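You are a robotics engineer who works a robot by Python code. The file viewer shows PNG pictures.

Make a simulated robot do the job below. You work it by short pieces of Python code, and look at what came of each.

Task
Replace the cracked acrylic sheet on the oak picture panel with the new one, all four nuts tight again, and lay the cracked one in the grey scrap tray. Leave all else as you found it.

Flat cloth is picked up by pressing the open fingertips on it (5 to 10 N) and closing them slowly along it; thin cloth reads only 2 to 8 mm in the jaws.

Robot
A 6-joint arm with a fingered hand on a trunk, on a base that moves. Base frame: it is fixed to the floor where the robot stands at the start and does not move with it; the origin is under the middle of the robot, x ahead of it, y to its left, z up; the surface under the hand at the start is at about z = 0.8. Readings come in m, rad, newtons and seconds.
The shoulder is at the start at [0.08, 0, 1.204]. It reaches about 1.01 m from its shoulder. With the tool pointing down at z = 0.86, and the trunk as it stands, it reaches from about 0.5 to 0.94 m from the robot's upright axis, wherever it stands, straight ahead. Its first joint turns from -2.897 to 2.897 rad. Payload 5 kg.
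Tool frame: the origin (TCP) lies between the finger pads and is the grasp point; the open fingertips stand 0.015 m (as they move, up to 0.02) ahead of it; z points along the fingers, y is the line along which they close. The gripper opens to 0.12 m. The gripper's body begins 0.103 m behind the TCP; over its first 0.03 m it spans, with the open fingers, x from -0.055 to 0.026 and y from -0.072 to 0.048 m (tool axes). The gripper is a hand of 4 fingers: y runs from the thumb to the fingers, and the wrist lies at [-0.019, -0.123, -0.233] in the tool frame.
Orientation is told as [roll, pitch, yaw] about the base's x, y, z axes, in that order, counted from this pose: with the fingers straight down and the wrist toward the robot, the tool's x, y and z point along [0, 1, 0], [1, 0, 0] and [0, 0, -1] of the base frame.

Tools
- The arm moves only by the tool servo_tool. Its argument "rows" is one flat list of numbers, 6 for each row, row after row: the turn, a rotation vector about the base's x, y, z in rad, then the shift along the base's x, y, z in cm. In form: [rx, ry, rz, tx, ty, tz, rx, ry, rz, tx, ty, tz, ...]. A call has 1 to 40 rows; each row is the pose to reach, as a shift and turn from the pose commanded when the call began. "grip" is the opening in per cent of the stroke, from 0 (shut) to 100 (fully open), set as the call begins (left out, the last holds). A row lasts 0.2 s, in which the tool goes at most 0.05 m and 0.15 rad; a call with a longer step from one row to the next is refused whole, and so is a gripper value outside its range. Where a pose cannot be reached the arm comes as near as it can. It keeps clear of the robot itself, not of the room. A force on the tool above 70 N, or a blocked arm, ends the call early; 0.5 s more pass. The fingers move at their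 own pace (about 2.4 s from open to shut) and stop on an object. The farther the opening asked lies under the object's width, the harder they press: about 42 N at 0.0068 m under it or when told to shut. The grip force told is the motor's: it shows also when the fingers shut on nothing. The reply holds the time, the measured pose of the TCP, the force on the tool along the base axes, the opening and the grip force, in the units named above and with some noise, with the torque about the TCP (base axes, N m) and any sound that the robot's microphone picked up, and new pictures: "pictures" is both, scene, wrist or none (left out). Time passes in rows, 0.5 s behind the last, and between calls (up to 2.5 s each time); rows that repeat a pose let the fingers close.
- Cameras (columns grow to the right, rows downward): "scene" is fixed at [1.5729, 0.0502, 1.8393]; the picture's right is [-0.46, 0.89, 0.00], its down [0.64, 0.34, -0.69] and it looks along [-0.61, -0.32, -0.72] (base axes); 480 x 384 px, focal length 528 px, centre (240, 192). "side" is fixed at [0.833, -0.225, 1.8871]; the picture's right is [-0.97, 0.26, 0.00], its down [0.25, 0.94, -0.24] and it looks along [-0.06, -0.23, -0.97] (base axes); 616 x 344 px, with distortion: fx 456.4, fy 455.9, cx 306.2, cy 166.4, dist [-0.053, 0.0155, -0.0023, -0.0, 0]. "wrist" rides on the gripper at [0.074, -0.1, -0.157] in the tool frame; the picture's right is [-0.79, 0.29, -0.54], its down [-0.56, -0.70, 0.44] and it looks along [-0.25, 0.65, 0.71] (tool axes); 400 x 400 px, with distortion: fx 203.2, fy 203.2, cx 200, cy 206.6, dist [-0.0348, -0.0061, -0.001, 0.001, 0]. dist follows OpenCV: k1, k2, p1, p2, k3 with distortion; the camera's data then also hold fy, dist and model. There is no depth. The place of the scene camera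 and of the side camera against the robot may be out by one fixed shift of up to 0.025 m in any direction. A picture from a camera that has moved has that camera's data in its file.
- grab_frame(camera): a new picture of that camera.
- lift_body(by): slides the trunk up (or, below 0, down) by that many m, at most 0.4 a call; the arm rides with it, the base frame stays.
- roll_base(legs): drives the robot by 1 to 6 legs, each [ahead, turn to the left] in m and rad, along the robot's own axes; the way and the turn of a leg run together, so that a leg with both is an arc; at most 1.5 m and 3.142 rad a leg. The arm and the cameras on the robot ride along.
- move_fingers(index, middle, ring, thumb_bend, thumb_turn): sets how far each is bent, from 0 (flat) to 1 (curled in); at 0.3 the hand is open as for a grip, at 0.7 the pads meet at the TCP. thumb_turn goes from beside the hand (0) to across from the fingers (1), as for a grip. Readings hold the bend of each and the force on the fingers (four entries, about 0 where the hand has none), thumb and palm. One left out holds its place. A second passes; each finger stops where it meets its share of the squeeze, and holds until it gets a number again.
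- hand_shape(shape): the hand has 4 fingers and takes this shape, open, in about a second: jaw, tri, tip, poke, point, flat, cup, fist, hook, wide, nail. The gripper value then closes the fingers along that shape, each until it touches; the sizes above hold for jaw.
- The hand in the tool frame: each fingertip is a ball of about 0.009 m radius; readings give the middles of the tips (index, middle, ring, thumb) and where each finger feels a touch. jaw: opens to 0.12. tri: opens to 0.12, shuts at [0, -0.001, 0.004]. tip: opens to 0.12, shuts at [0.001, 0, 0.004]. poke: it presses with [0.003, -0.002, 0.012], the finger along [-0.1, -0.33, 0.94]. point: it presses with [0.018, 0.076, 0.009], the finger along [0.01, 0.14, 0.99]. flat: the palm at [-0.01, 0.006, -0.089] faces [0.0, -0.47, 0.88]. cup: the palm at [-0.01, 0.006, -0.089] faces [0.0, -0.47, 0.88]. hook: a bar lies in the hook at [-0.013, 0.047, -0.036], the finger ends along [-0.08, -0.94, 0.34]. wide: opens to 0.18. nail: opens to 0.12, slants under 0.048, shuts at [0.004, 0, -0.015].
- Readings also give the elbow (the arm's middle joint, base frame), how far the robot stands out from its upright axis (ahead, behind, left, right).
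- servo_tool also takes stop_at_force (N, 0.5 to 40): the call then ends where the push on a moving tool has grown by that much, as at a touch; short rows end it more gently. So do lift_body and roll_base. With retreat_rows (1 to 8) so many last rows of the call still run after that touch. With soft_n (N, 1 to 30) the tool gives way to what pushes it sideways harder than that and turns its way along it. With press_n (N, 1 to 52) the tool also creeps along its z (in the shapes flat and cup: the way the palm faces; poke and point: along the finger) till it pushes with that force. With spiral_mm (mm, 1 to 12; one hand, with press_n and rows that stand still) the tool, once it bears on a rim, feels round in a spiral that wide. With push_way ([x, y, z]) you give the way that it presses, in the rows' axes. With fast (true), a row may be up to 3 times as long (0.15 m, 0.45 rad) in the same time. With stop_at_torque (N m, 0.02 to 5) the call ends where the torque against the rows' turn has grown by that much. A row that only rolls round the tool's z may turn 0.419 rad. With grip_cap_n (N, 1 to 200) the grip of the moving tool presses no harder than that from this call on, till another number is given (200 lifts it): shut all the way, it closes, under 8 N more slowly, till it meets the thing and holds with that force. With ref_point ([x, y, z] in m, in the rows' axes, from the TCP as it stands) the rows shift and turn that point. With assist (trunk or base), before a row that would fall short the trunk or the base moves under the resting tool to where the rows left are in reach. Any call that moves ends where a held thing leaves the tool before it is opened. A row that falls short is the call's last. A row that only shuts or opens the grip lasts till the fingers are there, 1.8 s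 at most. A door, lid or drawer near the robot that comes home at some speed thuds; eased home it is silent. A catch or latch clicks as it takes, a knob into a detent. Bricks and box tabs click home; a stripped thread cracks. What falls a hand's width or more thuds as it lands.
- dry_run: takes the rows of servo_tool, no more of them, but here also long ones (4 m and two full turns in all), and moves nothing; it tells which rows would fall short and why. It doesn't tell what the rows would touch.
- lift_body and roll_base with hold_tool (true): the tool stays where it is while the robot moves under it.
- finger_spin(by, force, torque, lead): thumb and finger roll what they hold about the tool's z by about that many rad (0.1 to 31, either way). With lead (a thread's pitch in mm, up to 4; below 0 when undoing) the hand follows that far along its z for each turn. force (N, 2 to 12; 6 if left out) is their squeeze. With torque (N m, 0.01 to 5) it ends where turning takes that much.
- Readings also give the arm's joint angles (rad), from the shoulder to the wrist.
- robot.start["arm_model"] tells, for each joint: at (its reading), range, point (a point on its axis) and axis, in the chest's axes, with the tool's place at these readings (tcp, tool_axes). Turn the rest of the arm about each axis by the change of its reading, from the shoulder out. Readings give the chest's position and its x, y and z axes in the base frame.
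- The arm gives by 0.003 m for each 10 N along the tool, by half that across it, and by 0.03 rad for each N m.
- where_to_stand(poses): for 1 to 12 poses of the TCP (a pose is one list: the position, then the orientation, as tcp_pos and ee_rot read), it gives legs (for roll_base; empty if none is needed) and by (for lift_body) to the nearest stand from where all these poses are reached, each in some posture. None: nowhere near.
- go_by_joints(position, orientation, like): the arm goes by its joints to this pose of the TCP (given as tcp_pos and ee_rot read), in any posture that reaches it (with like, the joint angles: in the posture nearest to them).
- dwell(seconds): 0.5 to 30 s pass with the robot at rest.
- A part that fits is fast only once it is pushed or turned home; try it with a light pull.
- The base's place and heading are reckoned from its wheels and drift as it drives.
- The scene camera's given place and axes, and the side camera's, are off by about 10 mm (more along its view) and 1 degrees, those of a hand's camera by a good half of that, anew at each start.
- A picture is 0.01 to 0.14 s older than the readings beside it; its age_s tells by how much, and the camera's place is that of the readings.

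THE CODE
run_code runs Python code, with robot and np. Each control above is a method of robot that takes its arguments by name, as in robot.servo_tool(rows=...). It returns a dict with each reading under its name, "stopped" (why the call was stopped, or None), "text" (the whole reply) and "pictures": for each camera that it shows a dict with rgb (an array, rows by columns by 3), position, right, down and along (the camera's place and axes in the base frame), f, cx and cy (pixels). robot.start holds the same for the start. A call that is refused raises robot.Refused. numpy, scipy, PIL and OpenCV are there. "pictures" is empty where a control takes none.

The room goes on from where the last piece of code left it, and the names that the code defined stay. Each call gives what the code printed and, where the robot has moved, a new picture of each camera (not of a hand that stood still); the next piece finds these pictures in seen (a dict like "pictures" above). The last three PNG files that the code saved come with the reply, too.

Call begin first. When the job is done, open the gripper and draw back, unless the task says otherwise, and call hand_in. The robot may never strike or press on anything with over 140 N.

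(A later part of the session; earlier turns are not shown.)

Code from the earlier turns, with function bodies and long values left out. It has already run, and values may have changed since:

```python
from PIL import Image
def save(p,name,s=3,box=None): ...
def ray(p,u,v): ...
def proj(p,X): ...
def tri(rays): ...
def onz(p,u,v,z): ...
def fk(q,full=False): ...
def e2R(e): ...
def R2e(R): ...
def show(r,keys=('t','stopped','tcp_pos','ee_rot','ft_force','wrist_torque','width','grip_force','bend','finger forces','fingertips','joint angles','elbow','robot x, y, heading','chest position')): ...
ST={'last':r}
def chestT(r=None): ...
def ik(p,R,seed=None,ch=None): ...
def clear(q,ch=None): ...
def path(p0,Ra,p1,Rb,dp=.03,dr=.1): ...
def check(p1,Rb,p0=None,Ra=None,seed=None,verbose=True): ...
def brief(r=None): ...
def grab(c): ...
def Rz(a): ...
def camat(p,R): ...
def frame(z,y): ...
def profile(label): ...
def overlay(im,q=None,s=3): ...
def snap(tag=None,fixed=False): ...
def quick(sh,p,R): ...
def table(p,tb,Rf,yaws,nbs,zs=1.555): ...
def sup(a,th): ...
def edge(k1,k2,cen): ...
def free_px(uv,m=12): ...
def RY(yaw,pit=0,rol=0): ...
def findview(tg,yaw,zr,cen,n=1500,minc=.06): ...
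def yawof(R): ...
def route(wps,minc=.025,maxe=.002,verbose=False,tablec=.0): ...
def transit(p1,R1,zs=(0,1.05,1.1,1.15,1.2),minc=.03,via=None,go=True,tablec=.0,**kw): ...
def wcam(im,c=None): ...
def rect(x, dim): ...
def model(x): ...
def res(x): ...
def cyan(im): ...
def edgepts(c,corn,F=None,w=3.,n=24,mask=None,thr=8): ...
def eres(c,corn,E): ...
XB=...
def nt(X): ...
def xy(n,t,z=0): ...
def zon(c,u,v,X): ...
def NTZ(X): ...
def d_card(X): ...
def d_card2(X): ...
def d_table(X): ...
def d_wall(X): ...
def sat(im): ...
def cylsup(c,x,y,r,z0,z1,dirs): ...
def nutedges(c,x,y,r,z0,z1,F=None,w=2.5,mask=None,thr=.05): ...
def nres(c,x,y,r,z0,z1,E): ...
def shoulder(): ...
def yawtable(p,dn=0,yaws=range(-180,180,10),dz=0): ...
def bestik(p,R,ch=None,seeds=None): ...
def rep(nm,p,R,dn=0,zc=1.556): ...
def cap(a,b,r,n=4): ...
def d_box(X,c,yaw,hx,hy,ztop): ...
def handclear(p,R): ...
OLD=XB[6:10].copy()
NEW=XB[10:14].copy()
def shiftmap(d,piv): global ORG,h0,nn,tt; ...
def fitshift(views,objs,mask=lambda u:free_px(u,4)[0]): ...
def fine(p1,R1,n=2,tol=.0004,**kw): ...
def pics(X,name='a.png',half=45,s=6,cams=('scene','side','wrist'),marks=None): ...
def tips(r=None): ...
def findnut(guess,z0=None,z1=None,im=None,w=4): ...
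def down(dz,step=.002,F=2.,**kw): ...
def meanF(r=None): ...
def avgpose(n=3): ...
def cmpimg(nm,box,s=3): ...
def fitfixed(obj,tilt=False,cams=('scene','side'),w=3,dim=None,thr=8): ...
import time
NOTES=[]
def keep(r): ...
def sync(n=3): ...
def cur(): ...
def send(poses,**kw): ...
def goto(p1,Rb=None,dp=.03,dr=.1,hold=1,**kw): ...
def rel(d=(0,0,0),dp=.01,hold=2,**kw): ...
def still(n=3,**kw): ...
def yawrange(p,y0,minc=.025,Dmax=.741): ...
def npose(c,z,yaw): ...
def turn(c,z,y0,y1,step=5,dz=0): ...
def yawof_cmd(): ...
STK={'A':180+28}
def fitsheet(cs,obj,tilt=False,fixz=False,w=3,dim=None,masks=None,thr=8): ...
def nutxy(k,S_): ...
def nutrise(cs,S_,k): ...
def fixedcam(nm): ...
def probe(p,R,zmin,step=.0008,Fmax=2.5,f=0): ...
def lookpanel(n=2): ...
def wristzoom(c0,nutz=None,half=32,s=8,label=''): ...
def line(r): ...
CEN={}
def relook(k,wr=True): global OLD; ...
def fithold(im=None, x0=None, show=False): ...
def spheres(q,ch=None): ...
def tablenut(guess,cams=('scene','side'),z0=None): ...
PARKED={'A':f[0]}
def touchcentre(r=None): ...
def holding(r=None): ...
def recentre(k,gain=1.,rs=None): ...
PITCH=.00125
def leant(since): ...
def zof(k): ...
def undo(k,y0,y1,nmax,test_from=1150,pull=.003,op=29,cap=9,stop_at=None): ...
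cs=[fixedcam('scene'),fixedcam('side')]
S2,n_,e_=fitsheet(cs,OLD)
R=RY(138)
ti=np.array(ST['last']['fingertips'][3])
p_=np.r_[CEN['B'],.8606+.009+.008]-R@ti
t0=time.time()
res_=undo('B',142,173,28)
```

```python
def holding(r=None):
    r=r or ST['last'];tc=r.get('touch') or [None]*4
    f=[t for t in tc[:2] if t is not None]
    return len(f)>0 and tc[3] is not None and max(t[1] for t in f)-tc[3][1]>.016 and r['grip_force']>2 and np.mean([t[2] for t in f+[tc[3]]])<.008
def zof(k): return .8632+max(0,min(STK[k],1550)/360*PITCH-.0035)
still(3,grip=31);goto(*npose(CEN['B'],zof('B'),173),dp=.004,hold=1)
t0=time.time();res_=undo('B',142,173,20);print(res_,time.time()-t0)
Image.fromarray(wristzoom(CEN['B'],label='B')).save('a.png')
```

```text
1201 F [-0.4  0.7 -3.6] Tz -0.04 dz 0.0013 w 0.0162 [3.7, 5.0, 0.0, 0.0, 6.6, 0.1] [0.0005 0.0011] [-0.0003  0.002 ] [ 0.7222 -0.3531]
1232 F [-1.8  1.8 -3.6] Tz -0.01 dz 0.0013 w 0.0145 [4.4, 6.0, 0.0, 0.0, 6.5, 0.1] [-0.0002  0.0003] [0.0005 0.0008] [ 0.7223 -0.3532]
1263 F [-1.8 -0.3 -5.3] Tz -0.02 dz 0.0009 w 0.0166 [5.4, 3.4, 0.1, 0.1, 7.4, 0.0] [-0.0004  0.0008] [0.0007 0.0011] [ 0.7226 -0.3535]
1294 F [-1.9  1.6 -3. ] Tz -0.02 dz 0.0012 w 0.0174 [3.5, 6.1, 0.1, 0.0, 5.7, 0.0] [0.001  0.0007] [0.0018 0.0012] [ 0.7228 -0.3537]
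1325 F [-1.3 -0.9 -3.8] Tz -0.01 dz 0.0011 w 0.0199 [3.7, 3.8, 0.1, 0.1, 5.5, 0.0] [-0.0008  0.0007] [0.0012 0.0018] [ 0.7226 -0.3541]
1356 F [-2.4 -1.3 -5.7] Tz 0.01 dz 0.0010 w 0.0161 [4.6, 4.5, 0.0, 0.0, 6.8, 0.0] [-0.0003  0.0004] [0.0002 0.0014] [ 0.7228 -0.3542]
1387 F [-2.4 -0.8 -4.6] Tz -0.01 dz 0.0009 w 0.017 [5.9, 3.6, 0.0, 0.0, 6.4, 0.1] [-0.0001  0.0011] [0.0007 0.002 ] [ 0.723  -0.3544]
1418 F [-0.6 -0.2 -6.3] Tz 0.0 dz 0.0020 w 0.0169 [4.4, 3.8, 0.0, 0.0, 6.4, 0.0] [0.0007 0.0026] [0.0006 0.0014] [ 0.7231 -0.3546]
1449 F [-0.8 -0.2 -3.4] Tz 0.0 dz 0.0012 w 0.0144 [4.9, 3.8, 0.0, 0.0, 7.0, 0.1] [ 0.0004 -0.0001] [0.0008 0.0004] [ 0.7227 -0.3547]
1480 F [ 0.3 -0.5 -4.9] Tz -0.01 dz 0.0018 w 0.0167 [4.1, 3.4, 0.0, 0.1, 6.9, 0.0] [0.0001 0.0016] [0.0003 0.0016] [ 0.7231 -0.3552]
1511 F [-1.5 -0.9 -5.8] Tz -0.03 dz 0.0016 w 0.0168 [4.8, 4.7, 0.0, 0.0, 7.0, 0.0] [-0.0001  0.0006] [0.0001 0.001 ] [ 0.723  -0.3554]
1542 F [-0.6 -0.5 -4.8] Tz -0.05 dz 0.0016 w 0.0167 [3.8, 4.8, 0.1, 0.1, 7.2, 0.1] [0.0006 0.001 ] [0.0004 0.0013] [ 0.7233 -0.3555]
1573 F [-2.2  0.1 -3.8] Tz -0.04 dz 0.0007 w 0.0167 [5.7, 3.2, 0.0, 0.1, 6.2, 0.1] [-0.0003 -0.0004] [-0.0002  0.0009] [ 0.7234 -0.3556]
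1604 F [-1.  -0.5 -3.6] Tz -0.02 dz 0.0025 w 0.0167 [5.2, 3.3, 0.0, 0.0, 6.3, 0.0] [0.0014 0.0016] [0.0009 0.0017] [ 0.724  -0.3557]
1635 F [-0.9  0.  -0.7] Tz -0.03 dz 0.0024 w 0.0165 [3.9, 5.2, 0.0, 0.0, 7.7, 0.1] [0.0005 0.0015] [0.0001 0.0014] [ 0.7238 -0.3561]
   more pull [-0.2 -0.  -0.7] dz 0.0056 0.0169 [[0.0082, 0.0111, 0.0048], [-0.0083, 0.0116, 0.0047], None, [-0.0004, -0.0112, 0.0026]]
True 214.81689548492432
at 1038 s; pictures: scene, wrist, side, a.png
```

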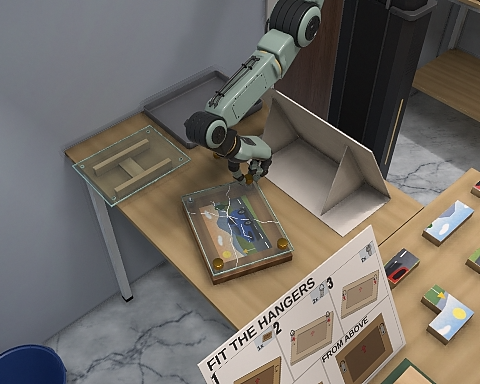

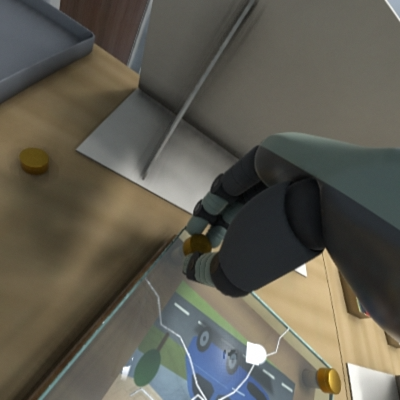

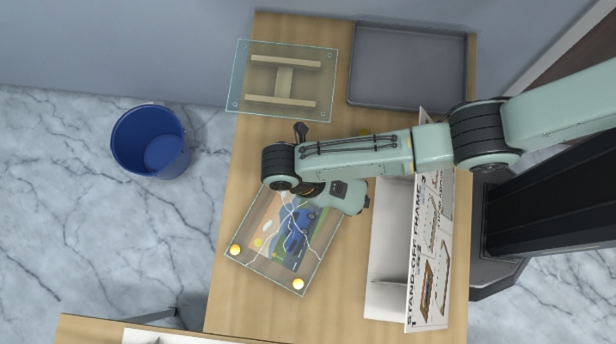

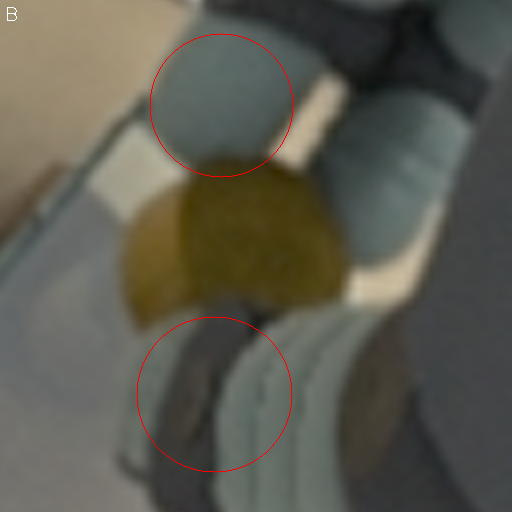

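```python
OFFPOSE={'A':(CEN['A'].copy(),.8642),'B':(CEN['B'].copy(),zof('B'))}
def park(k,n_,t_,y_,via,zc=.888):
    pk=xy(n_,t_);wps=via+[npose(pk,zc,y_),npose(pk,.824,y_)]
    ok,w,q=route(wps,minc=.02,maxe=.003);print(ok,w)
    if not ok: return
    for p_,R_ in wps:
        r=goto(p_,R_,dp=.012,dr=.07,hold=0)
        if r['stopped']: return
    r=still(3);line(r);F0=meanF()[2];z=.824
    while z>.8125:
        z-=.0012;r=send([npose(pk,z,y_)]*2);F=meanF()[2]-F0;print(round(z,4),round(F,2),end='; ')
        if F>1.6 or r['stopped']: break
    line(r);still(3,grip=31);rel([0,0,.03],dp=.006);rel([0,0,.03])
    f=tablenut(pk,('scene',));print(f,nt(np.r_[f[0],0]));PARKED[k]=f[0];PARKAT[k]=(pk[:2],z,y_)
PARKAT={}
c=CEN['B']
park('B',.815,-.205,150,[npose(c,.875,170),npose(c,.886,150)],.886)
pics(xy(.8,-.22,.81),half=35,s=8)
```

```text
True {'card': (0.036, 'fore'), 'card2': (0.305, 'hand'), 'table': (0.006, 'tip'), 'wall': (0.234, 'cam')}
1044.7 F [-0.2  0.1 -0.7] w 0.0163 gf 9.1 ff 3.9 8.0 [0.0109, 0.0168, 0.0048] [-0.0003, -0.0181, 0.0027] [0.0076, 0.0108, 0.0049] [0.0006, -0.0106, 0.0032]
0.8228 -0.66; 0.8216 1.04; 0.8204 -0.86; 0.8192 0.84; 0.818 -0.26; 0.8168 -0.26; 0.8156 0.34; 0.8144 3.94; 1049.1 F [-0.7  1.3  3.2] w 0.0168 gf 8.9 ff 4.5 10.9 [0.0109, 0.0168, 0.0048] [-0.0003, -0.0181, 0.0027] [0.0081, 0.0109, 0.0049] [0.0013, -0.0129, 0.0059]
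(array([ 0.6945, -0.4696]), [24], 0.23) [ 0.8138 -0.2047  0.    ]
at 1055 s; pictures: scene, wrist, side, a.png
```

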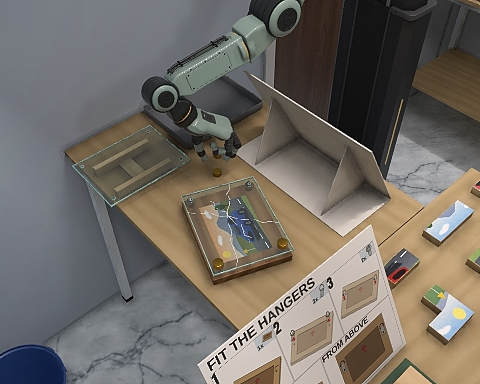

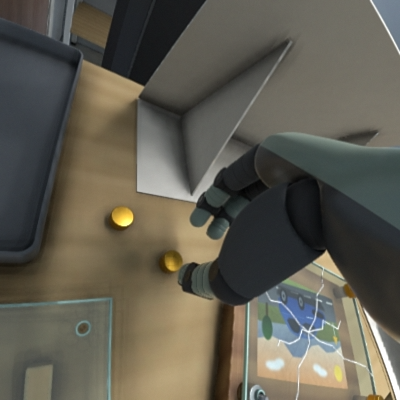

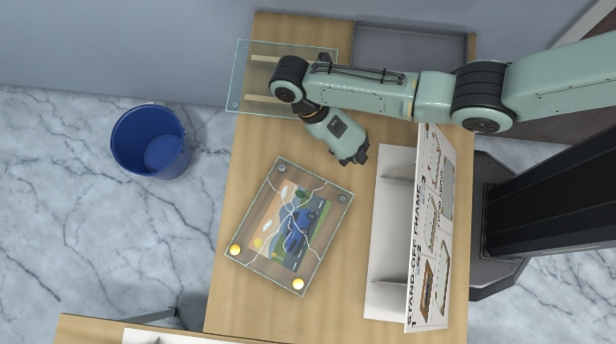

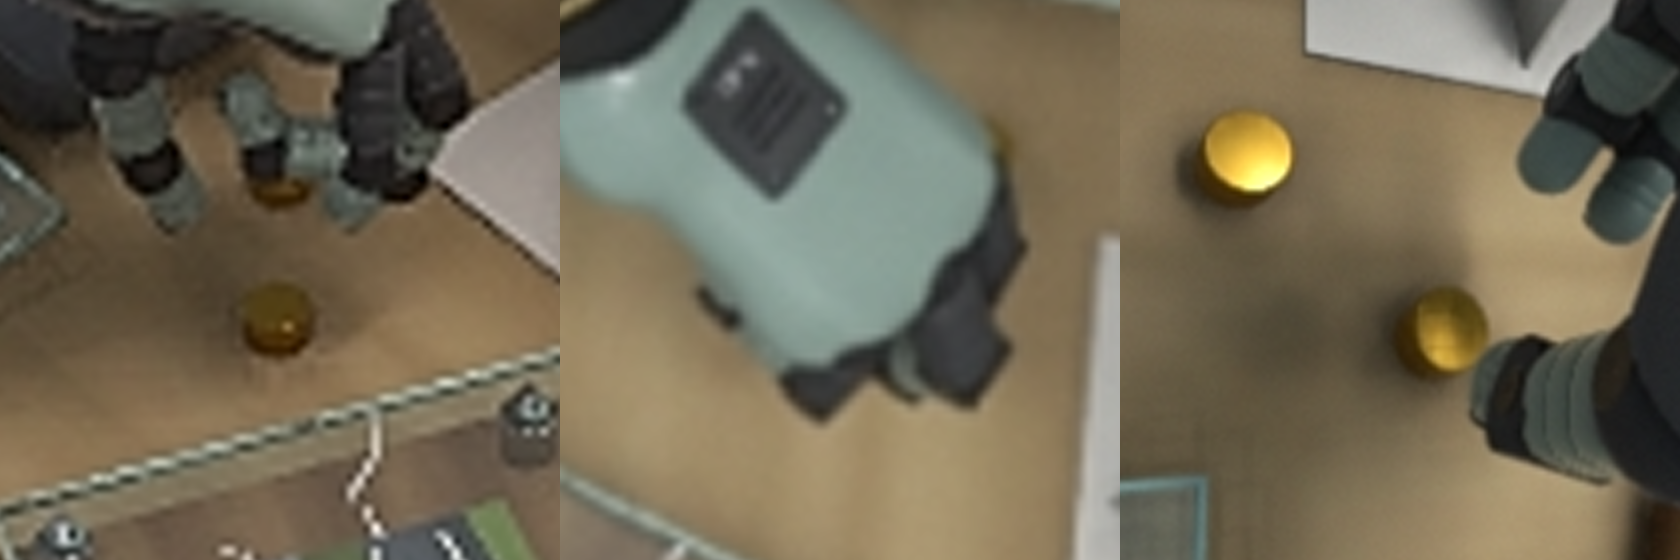

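```python
def go(wps,minc=.022,maxe=.003,**kw):
    ok,w,q=route(wps,minc=minc,maxe=maxe);print('route',ok,w)
    if not ok: raise RuntimeError('route refused')
    for p_,R_ in wps:
        r=goto(p_,R_,hold=0,**kw)
        if r['stopped']: raise RuntimeError('stopped')
    return still(2)
def seat(k,y,z=.8632):
    relook(k);goto(*npose(CEN[k],z+.008,y),dp=.006,hold=1,grip=33);r=goto(*npose(CEN[k],z,y),dp=.003,hold=3);line(r)
    r=still(2,grip=0,grip_cap_n=5);rs=[r]+[keep(robot.dwell(seconds=.5)) for i in range(2)];print(recentre(k,1,rs),CEN[k]);line(r);still(2,grip=30)
c=nutxy('C',OLD)
go([npose(xy(.83,-.19),.91,125),npose(xy(.87,-.08),.92,100),npose(c,.91,100),npose(c,.885,100)])
seat('C',100);STK['C']=0
print(undo('C',85,112,2,cap=14));t0=time.time();print(undo('C',85,112,24),time.time()-t0)
cs=[fixedcam('scene'),fixedcam('side')];S2,n_,e_=fitsheet(cs,OLD);print(S2,{k:nutrise(cs[:1],S2,k) for k in 'D'})
```

```text
route True {'card': (0.04, 'fore'), 'card2': (0.105, 'hand'), 'table': (0.064, 'tip'), 'wall': (0.232, 'cam')}
   look C [ 0.8647 -0.1896] [ 0.863  -0.1936] [44] 0.02 yaw 0.8582
1063.2 F [ 0.2  0.2 -0.3] w 0.0388 gf 0.0 ff 0.0 0.0 [0.0109, 0.0285, 0.005] [0.0, -0.0299, 0.004] None None
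[-0.0023  0.0014] [ 0.867  -0.1901]
1064.9 F [0.1 0.7 0.2] w 0.0142 gf 3.0 ff 1.6 3.5 [0.0108, 0.0159, 0.005] [0.0005, -0.019, 0.0038] [0.0058, 0.0098, 0.0048] [-0.0012, -0.0112, 0.0042]
27 F [ 1.1 -0.7  1. ] Tz -0.04 dz 0.0002 w 0.0142 [6.7, 7.4, 0.0, 0.1, 14.0, 0.1] [-0.0008  0.0026] [-0.0005  0.0024] [ 0.867  -0.1901]
False
81 F [ 0.1 -1.2  1.2] Tz -0.01 dz -0.0003 w 0.0174 [4.9, 4.4, 0.1, 0.0, 8.5, 0.0] [0.0012 0.0006] [0.0008 0.0005] [ 0.8673 -0.1897]
189 F [0.  0.4 0.1] Tz -0.01 dz -0.0011 w 0.0172 [3.3, 3.9, 0.1, 0.1, 7.2, 0.0] [0.0001 0.0014] [-0.0001  0.0009] [ 0.8675 -0.1904]
297 F [-0.7 -1.2  1.3] Tz -0.02 dz 0.0003 w 0.017 [2.7, 4.0, 0.0, 0.0, 6.3, 0.1] [-0.0005  0.0017] [0.0003 0.0021] [ 0.8672 -0.1906]
405 F [0.8 0.8 1.4] Tz 0.01 dz 0.0005 w 0.0156 [4.6, 5.8, 0.1, 0.1, 8.7, 0.1] [0.0004 0.0016] [0.0019 0.0013] [ 0.8674 -0.1905]
513 F [ 0.5  1.2 -0.7] Tz -0.06 dz -0.0003 w 0.0162 [2.9, 4.4, 0.1, 0.0, 5.8, 0.0] [-0.0005  0.0016] [0.0007 0.0016] [ 0.8669 -0.1907]
621 F [-0.5 -0.8 -0.2] Tz -0.03 dz -0.0012 w 0.0159 [4.4, 4.8, 0.0, 0.0, 8.7, 0.1] [-0.0006  0.0019] [-0.0005  0.001 ] [ 0.867  -0.1907]
False 360.21868872642517
[ 0.8533 -0.3247  0.8466  0.8591] {'D': np.float64(0.03)}
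at 1220 s; pictures: scene, wrist, side
```

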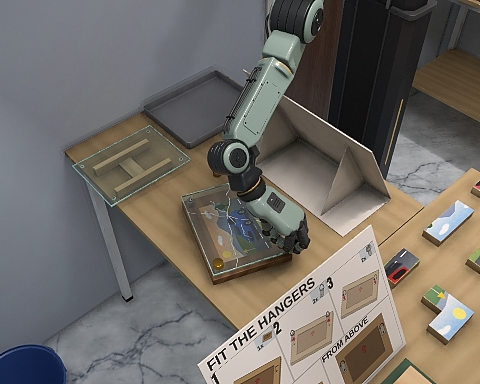

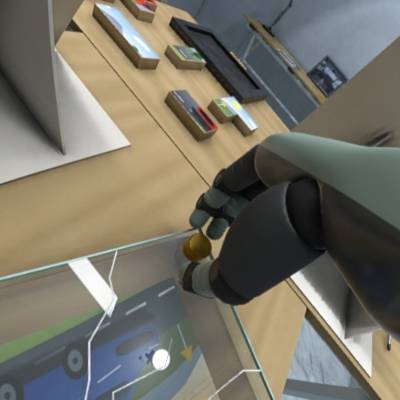

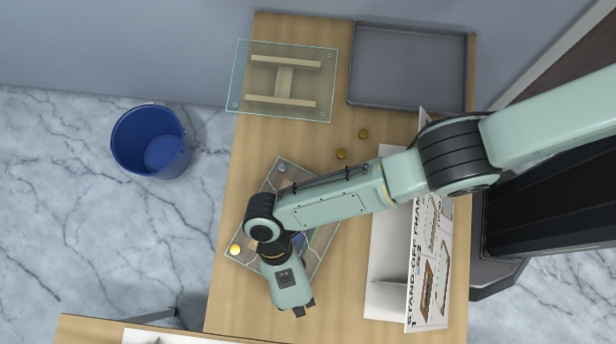

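```python
t0=time.time();res_=undo('C',85,112,40,test_from=1340);print(res_,time.time()-t0)
Image.fromarray(wristzoom(CEN['C'],label='C')).save('a.png')
```

```text
729 F [-2.8 -0.4  2.5] Tz -0.05 dz 0.0008 w 0.015 [6.2, 2.5, 0.0, 0.1, 8.5, 0.0] [-0.002   0.0002] [-0.0002  0.0008] [ 0.8671 -0.1908]
837 F [-0.9 -0.5 -0.3] Tz -0.02 dz -0.0011 w 0.017 [4.9, 4.1, 0.1, 0.1, 7.2, 0.1] [0.     0.0012] [-0.0008  0.0014] [ 0.866  -0.1917]
945 F [2.8 1.9 1.4] Tz 0.0 dz 0.0005 w 0.0178 [2.1, 5.8, 0.0, 0.1, 5.3, 0.1] [-0.      0.0012] [0.0001 0.0023] [ 0.8665 -0.1918]
1053 F [ 0.5  4.1 -0.6] Tz 0.0 dz -0.0012 w 0.0148 [5.8, 6.0, 0.0, 0.0, 6.7, 0.1] [-0.0003  0.0015] [0.0006 0.002 ] [ 0.866 -0.192]
1161 F [0.3 0.3 1.2] Tz 0.01 dz -0.0000 w 0.0161 [4.9, 4.3, 0.0, 0.1, 8.3, 0.0] [-0.0003  0.0016] [0.0005 0.0017] [ 0.8664 -0.1925]
1269 F [ 1.1 -0.7  0.1] Tz -0.04 dz 0.0008 w 0.0148 [4.1, 3.6, 0.0, 0.1, 7.3, 0.1] [0.0003 0.002 ] [0.0003 0.002 ] [ 0.8663 -0.1924]
1350 F [ 1.4  1.6 -3.4] Tz -0.01 dz -0.0002 w 0.0151 [5.1, 4.3, 0.0, 0.0, 6.5, 0.0] [0.0008 0.0016] [0.0012 0.0025] [ 0.8662 -0.1926]
1377 F [ 0.5  0.6 -4.4] Tz -0.01 dz 0.0011 w 0.0168 [3.5, 5.2, 0.0, 0.0, 7.2, 0.0] [-0.0006  0.0008] [0.0002 0.0013] [ 0.8656 -0.1925]
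1404 F [ 0.3  2.7 -2.3] Tz -0.03 dz 0.0014 w 0.0158 [5.5, 3.8, 0.0, 0.0, 6.0, 0.1] [0.0011 0.0012] [0.0004 0.0008] [ 0.8656 -0.1926]
1431 F [ 1.3  2.3 -3.8] Tz -0.04 dz 0.0008 w 0.0178 [4.1, 5.7, 0.0, 0.1, 6.1, 0.1] [0.0007 0.0016] [0.0017 0.0013] [ 0.8653 -0.1928]
1458 F [ 1.7  1.5 -3.5] Tz -0.03 dz 0.0022 w 0.0158 [4.4, 4.7, 0.1, 0.1, 6.9, 0.0] [0.0024 0.0017] [0.0018 0.001 ] [ 0.8652 -0.1927]
1485 F [ 1.1  0.8 -4.9] Tz -0.01 dz 0.0005 w 0.0166 [3.8, 5.2, 0.0, 0.0, 7.2, 0.0] [0.0006 0.001 ] [-0.      0.0018] [ 0.8644 -0.1928]
1512 F [ 0.7 -0.1 -3.6] Tz 0.0 dz 0.0021 w 0.0164 [3.7, 4.0, 0.1, 0.0, 6.8, 0.0] [0.0009 0.0018] [0.0004 0.0022] [ 0.8643 -0.1928]
1539 F [ 0.5  2.4 -5.7] Tz -0.03 dz 0.0020 w 0.0164 [4.6, 4.7, 0.0, 0.0, 6.7, 0.0] [0.0006 0.0009] [0.0009 0.0022] [ 0.8641 -0.1927]
1566 F [ 1.7  1.1 -4. ] Tz 0.0 dz 0.0014 w 0.0168 [4.5, 4.4, 0.0, 0.0, 6.4, 0.1] [-0.0005  0.0022] [-0.0006  0.0029] [ 0.8637 -0.1928]
1593 F [ 1.   2.  -3.9] Tz -0.02 dz 0.0010 w 0.0173 [3.9, 5.5, 0.1, 0.0, 5.8, 0.0] [0.0015 0.0006] [0.0018 0.0015] [ 0.8638 -0.1925]
1620 F [ 1.   1.9 -4.4] Tz 0.02 dz 0.0005 w 0.0184 [4.8, 5.1, 0.0, 0.0, 5.6, 0.1] [0.0012 0.0018] [0.0013 0.0021] [ 0.8631 -0.193 ]
1647 F [ 3.   2.9 -0.7] Tz 0.0 dz 0.0018 w 0.0183 [4.8, 5.5, 0.0, 0.1, 5.9, 0.0] [0.0017 0.0011] [0.0013 0.0015] [ 0.8624 -0.1928]
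   more pull [ 0.1 -0.1 -0.4] dz 0.0049 0.0184 [[0.0086, 0.0125, 0.0046], [-0.0062, 0.01, 0.004], None, [0.0024, -0.011, 0.0027]]
True 469.6584994792938
at 1440 s; pictures: scene, wrist, side, a.png
```

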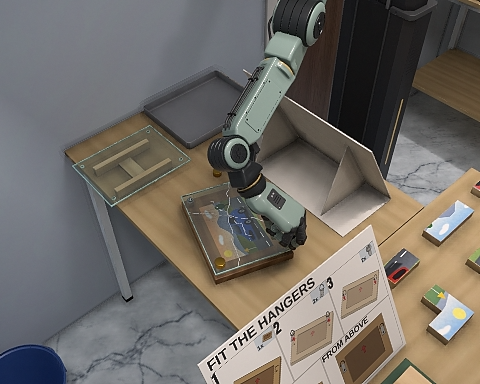

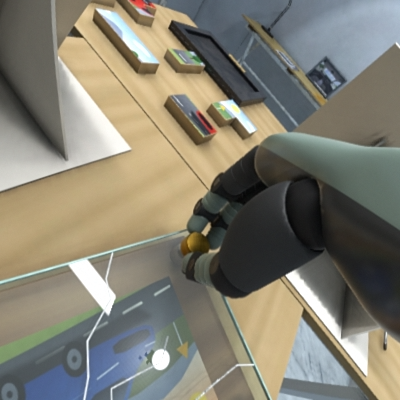

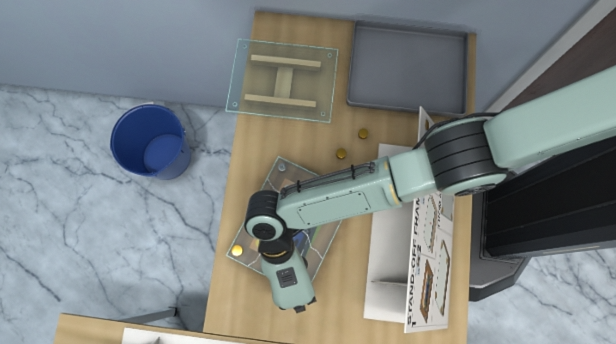

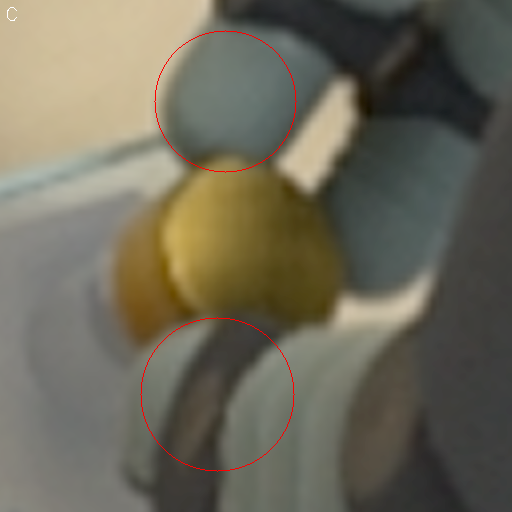

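```python
OFFPOSE['C']=(CEN['C'].copy(),zof('C'));c=CEN['C']
park('C',.787,.172,122,[npose(c,.878,112),npose(c,.89,110)],.89)
f=fitfixed(OLD);print(f);OLD[:]=f[0];XB[6:10]=OLD
best=[]
for n_ in np.arange(.86,1.05,.01):
  for t_ in list(np.arange(.14,.23,.01))+list(np.arange(-.24,-.15,.01)):
    for y in range(-40,130,10):
        p_,R_=npose(xy(n_,t_),.815,y);o=quick(shoulder(),p_,R_)
        if o and o[1]<.742 and o[0]>.03 and d_box(p_,OLD[:2],OLD[3],.13,.1,.9)[0]>.03: best.append((round(min(o[0]-.015,handclear(p_,R_)),3),round(n_,2),round(t_,2),y))
print(sorted([b for b in best if b[2]>0])[::-1][:8]);print(sorted([b for b in best if b[2]<0])[::-1][:8])
pics(xy(.79,.17,.81),half=35,s=8)
```

```text
True {'card': (0.031, 'fore'), 'card2': (0.054, 'hand'), 'table': (0.006, 'tip'), 'wall': (0.349, 'upper')}
1446.1 F [-0.1 -0.1 -0.6] w 0.0183 gf 9.0 ff 5.7 7.5 [0.0107, 0.0177, 0.0049] [0.0008, -0.0198, 0.0033] [0.0082, 0.0119, 0.0041] [0.0015, -0.0119, 0.0032]
0.8228 0.49; 0.8216 0.69; 0.8204 0.59; 0.8192 -0.01; 0.818 -0.21; 0.8168 0.49; 0.8156 -0.21; 0.8144 1.89; 1450.4 F [-0.1  0.   1.3] w 0.0184 gf 9.0 ff 6.1 7.7 [0.0107, 0.0177, 0.0049] [0.0008, -0.0198, 0.0033] [0.0071, 0.0113, 0.0052] [0.0022, -0.0123, 0.0027]
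(array([ 0.7932, -0.1029]), [24], 0.13) [0.7816 0.1738 0.    ]
(array([ 0.8503, -0.325 ,  0.847 ,  0.8827]), [110, 111], 0.04)
[(np.float64(0.006), np.float64(0.89), np.float64(0.2), 70), (np.float64(0.004), np.float64(0.95), np.float64(0.17), 40), (np.float64(0.004), np.float64(0.93), np.float64(0.18), 50), (np.float64(0.004), np.float64(0.91), np.float64(0.19), 60), (np.float64(0.003), np.float64(0.97), np.float64(0.15), 20), (np.float64(0.003), np.float64(0.96), np.float64(0.16), 30), (np.float64(0.003), np.float64(0.88), np.float64(0.22), 70), (np.float64(0.001), np.float64(0.87), np.float64(0.2), 80)]
[(np.float64(0.035), np.float64(1.0), np.float64(-0.2), 40), (np.float64(0.033), np.float64(1.05), np.float64(-0.2), 0), (np.float64(0.032), np.float64(1.03), np.float64(-0.21), 20), (np.float64(0.032), np.float64(1.0), np.float64(-0.19), 40), (np.float64(0.031), np.float64(1.03), np.float64(-0.2), 20), (np.float64(0.031), np.float64(1.02), np.float64(-0.19), 30), (np.float64(0.03), np.float64(1.05), np.float64(-0.19), 0), (np.float64(0.03), np.float64(1.05), np.float64(-0.2), -10)]
at 1456 s; pictures: scene, wrist, side, a.png
```

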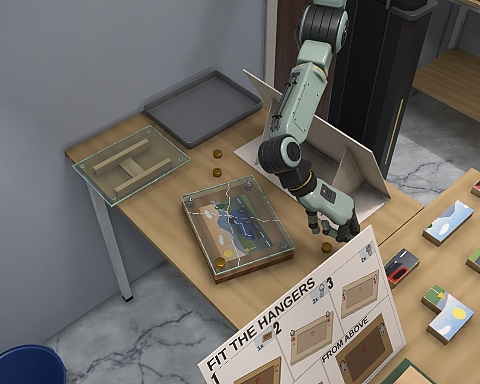

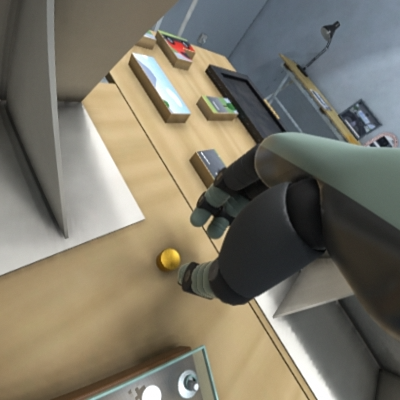

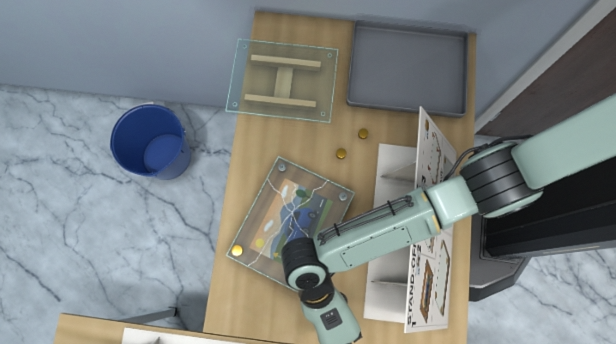

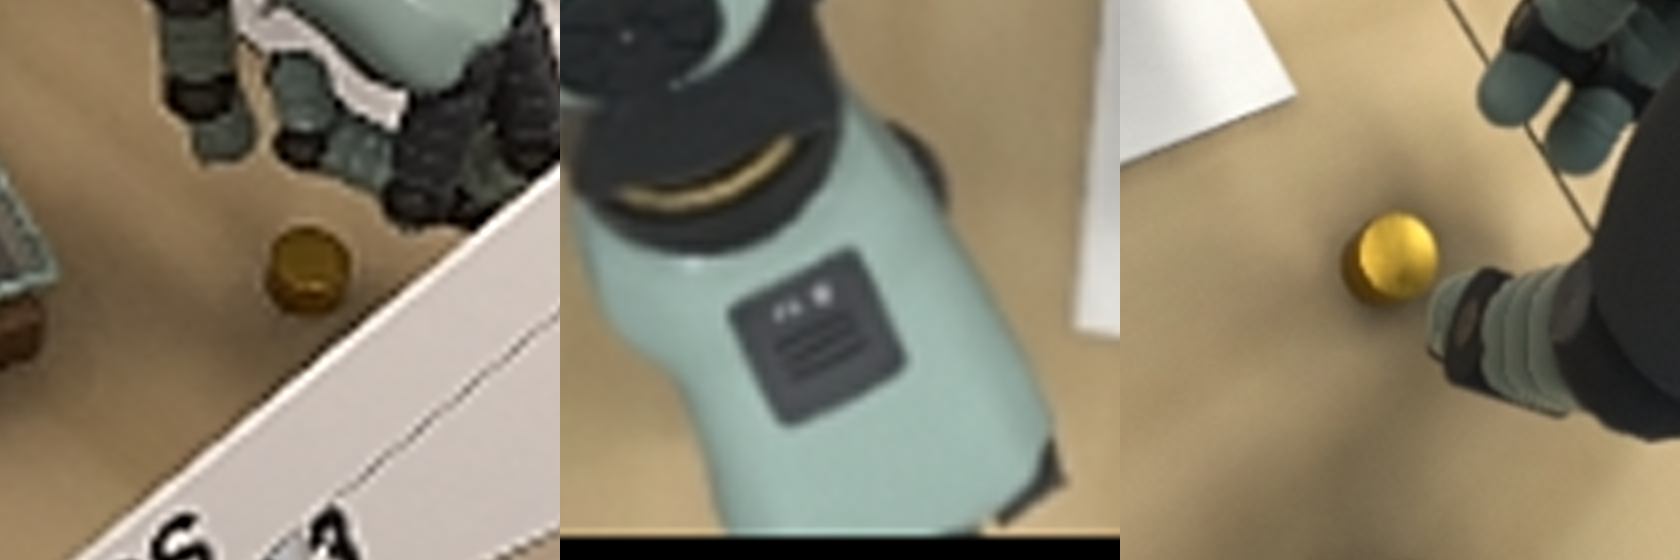

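```python
c=nutxy('D',OLD);print(yawrange(np.r_[c,.863],20))
go([npose(xy(.80,.16),.92,110),npose(xy(.90,.08),.93,70),npose(c,.91,20),npose(c,.885,20)])
seat('D',20);STK['D']=0
print(undo('D',-15,15,1,cap=14));t0=time.time();res_=undo('D',-17,43,32,test_from=1400);print(res_,time.time()-t0)
Image.fromarray(wristzoom(CEN['D'],label='D')).save('a.png')
```

```text
(-24, 48)
route True {'card': (0.036, 'fore'), 'card2': (0.055, 'hand'), 'table': (0.068, 'hand'), 'wall': (0.349, 'upper')}
   look D [ 0.9813 -0.2906] [ 0.9497 -0.2777] [38] 0.05 yaw 0.8841
1464.5 F [-0.2  0.1 -0.2] w 0.039 gf 0.1 ff 0.0 0.0 [0.0111, 0.0285, 0.005] [0.0003, -0.0297, 0.0039] None None
[-0.0041  0.0033] [ 0.9831 -0.2947]
1466.2 F [0.1 0.1 0.1] w 0.0164 gf 3.3 ff 0.8 3.1 [0.0117, 0.0154, 0.004] [-0.0001, -0.0174, 0.0041] [0.0051, 0.0117, 0.0043] [-0.0017, -0.009, 0.0043]
30 F [-3.4  1.1  0.2] Tz -0.04 dz -0.0006 w 0.0155 [6.4, 5.6, 0.0, 0.1, 14.6, 0.1] [0.0007 0.0013] [0.0004 0.0021] [ 0.9831 -0.2947]
False
90 F [ 0.9 -0.8  0. ] Tz -0.02 dz 0.0004 w 0.0176 [2.7, 4.6, 0.0, 0.0, 5.2, 0.1] [0.0004 0.0014] [-0.001   0.0005] [ 0.9832 -0.2945]
330 F [-1.1  0.2  1.8] Tz -0.05 dz -0.0004 w 0.0157 [4.3, 4.9, 0.1, 0.0, 9.4, 0.1] [0.0004 0.0011] [0.0002 0.0011] [ 0.9833 -0.2945]
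570 F [-0.1 -0.6  1.2] Tz -0.02 dz 0.0001 w 0.0176 [4.0, 5.0, 0.1, 0.1, 8.6, 0.1] [0.0003 0.0023] [-0.0004  0.0011] [ 0.9831 -0.2941]
810 F [ 3.4 -0.6  1. ] Tz -0.02 dz -0.0002 w 0.0161 [6.0, 4.8, 0.0, 0.0, 5.7, 0.0] [-0.0006  0.0013] [0.0004 0.0017] [ 0.9831 -0.2941]
1050 F [ 1.1 -0.2  0. ] Tz -0.05 dz 0.0001 w 0.0187 [4.4, 5.4, 0.1, 0.0, 7.6, 0.0] [0.0007 0.0025] [0.0006 0.0019] [ 0.9829 -0.294 ]
1290 F [ 0.7 -2.4 -0.6] Tz -0.02 dz 0.0000 w 0.0189 [3.0, 5.2, 0.1, 0.1, 7.4, 0.1] [0.0008 0.0015] [0.     0.0022] [ 0.983  -0.2931]
1410 F [ 2.8 -1.  -2.8] Tz -0.04 dz 0.0006 w 0.0165 [4.1, 6.4, 0.1, 0.1, 7.3, 0.0] [0.0015 0.0027] [-0.0001  0.0016] [ 0.9833 -0.2929]
1470 F [ 0.5 -1.1 -4.3] Tz -0.02 dz 0.0012 w 0.0169 [3.1, 4.0, 0.0, 0.0, 6.4, 0.0] [0.001  0.0015] [0.0003 0.0015] [ 0.9834 -0.2924]
1530 F [ 0.6 -0.2 -0.1] Tz 0.01 dz 0.0021 w 0.0177 [3.6, 6.1, 0.0, 0.0, 7.3, 0.0] [-0.0008  0.0025] [-0.0001  0.0013] [ 0.9832 -0.2921]
   more pull [ 0.1 -0.1 -0.3] dz 0.0049 0.0177 [[0.0068, 0.012, 0.0039], [-0.008, 0.0118, 0.0038], None, [-0.0002, -0.0116, 0.0031]]
True 342.0197842121124
at 1670 s; pictures: scene, wrist, side, a.png
```

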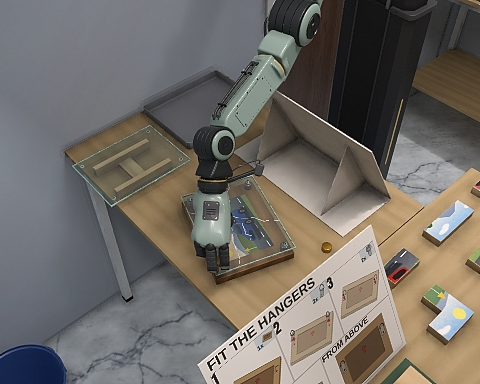

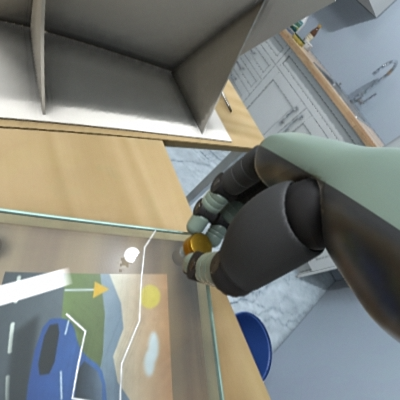

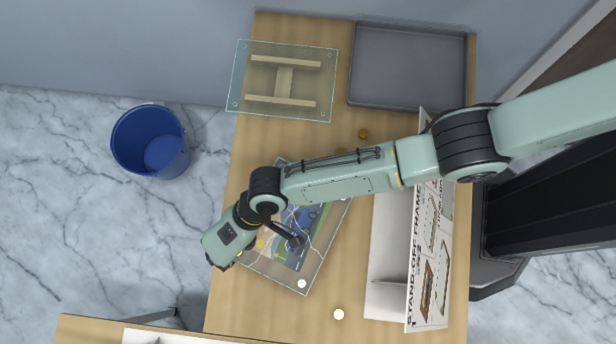

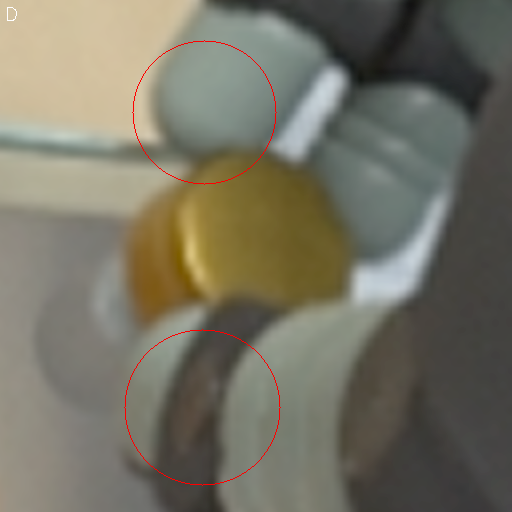

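```python
OFFPOSE['D']=(CEN['D'].copy(),zof('D'));c=CEN['D']
park('D',1.03,-.192,18,[npose(c,.878,43),npose(c,.892,35),npose(xy(1.0,-.07),.892,20)],.888)
go([npose(xy(.98,-.19),.95,18),npose(xy(.86,-.30),1.05,18)])
f=fitfixed(OLD);print(f);OLD[:]=f[0];print(fitfixed(NEW),NEW)
print({k:tablenut(v) for k,v in PARKED.items()},PARKAT)
save(grab('scene'),'a.png',7,(170,140,345,295));save(grab('side'),'b.png',6,(215,120,385,330))
```

```text
True {'card': (0.026, 'fore'), 'card2': (0.17, 'hand'), 'table': (0.007, 'hand'), 'wall': (0.291, 'wrist')}
1679.0 F [-0.   0.  -0.9] w 0.0164 gf 9.1 ff 4.3 7.5 [0.0118, 0.0174, 0.0037] [-0.0002, -0.019, 0.0041] [0.007, 0.0111, 0.0034] [0.0012, -0.0117, 0.0036]
0.8228 -0.29; 0.8216 0.71; 0.8204 0.41; 0.8192 0.01; 0.818 0.81; 0.8168 0.51; 0.8156 1.21; 0.8144 1.31; 0.8132 4.91; 1684.1 F [-0.9  0.7  4. ] w 0.0166 gf 8.5 ff 4.5 12.6 [0.0118, 0.0174, 0.0037] [0.0004, -0.0185, 0.004] [0.0074, 0.0123, 0.0043] [0.0021, -0.0149, 0.0087]
(array([ 0.9028, -0.5287]), [24], 0.21) [ 1.0298 -0.1892  0.    ]
route True {'card': (0.032, 'fore'), 'card2': (0.405, 'cam'), 'table': (0.075, 'hand'), 'wall': (0.183, 'wrist')}
(array([ 0.8499, -0.324 ,  0.8472,  0.8892]), [142, 151], 0.07)
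(array([ 0.7907, -0.6867,  0.8321, -0.3461]), [152, 97], 0.09) [ 0.7913 -0.6862  0.8328 -0.3458]
{'A': (array([ 0.6273, -0.5075]), [24, 24], 0.26), 'B': (array([ 0.6934, -0.4697]), [24, 24], 0.24), 'C': (array([ 0.7928, -0.103 ]), [24, 0], 0.03), 'D': (array([ 0.9014, -0.5284]), [24, 24], 0.23)} {'B': (array([ 0.6955, -0.4704]), 0.8144000000000001, 150), 'C': (array([ 0.7976, -0.1064]), 0.8144000000000001, 122), 'D': (array([ 0.9021, -0.5314]), 0.8132000000000001, 18)}
at 1694 s; pictures: scene, wrist, side, a.png, b.png
```

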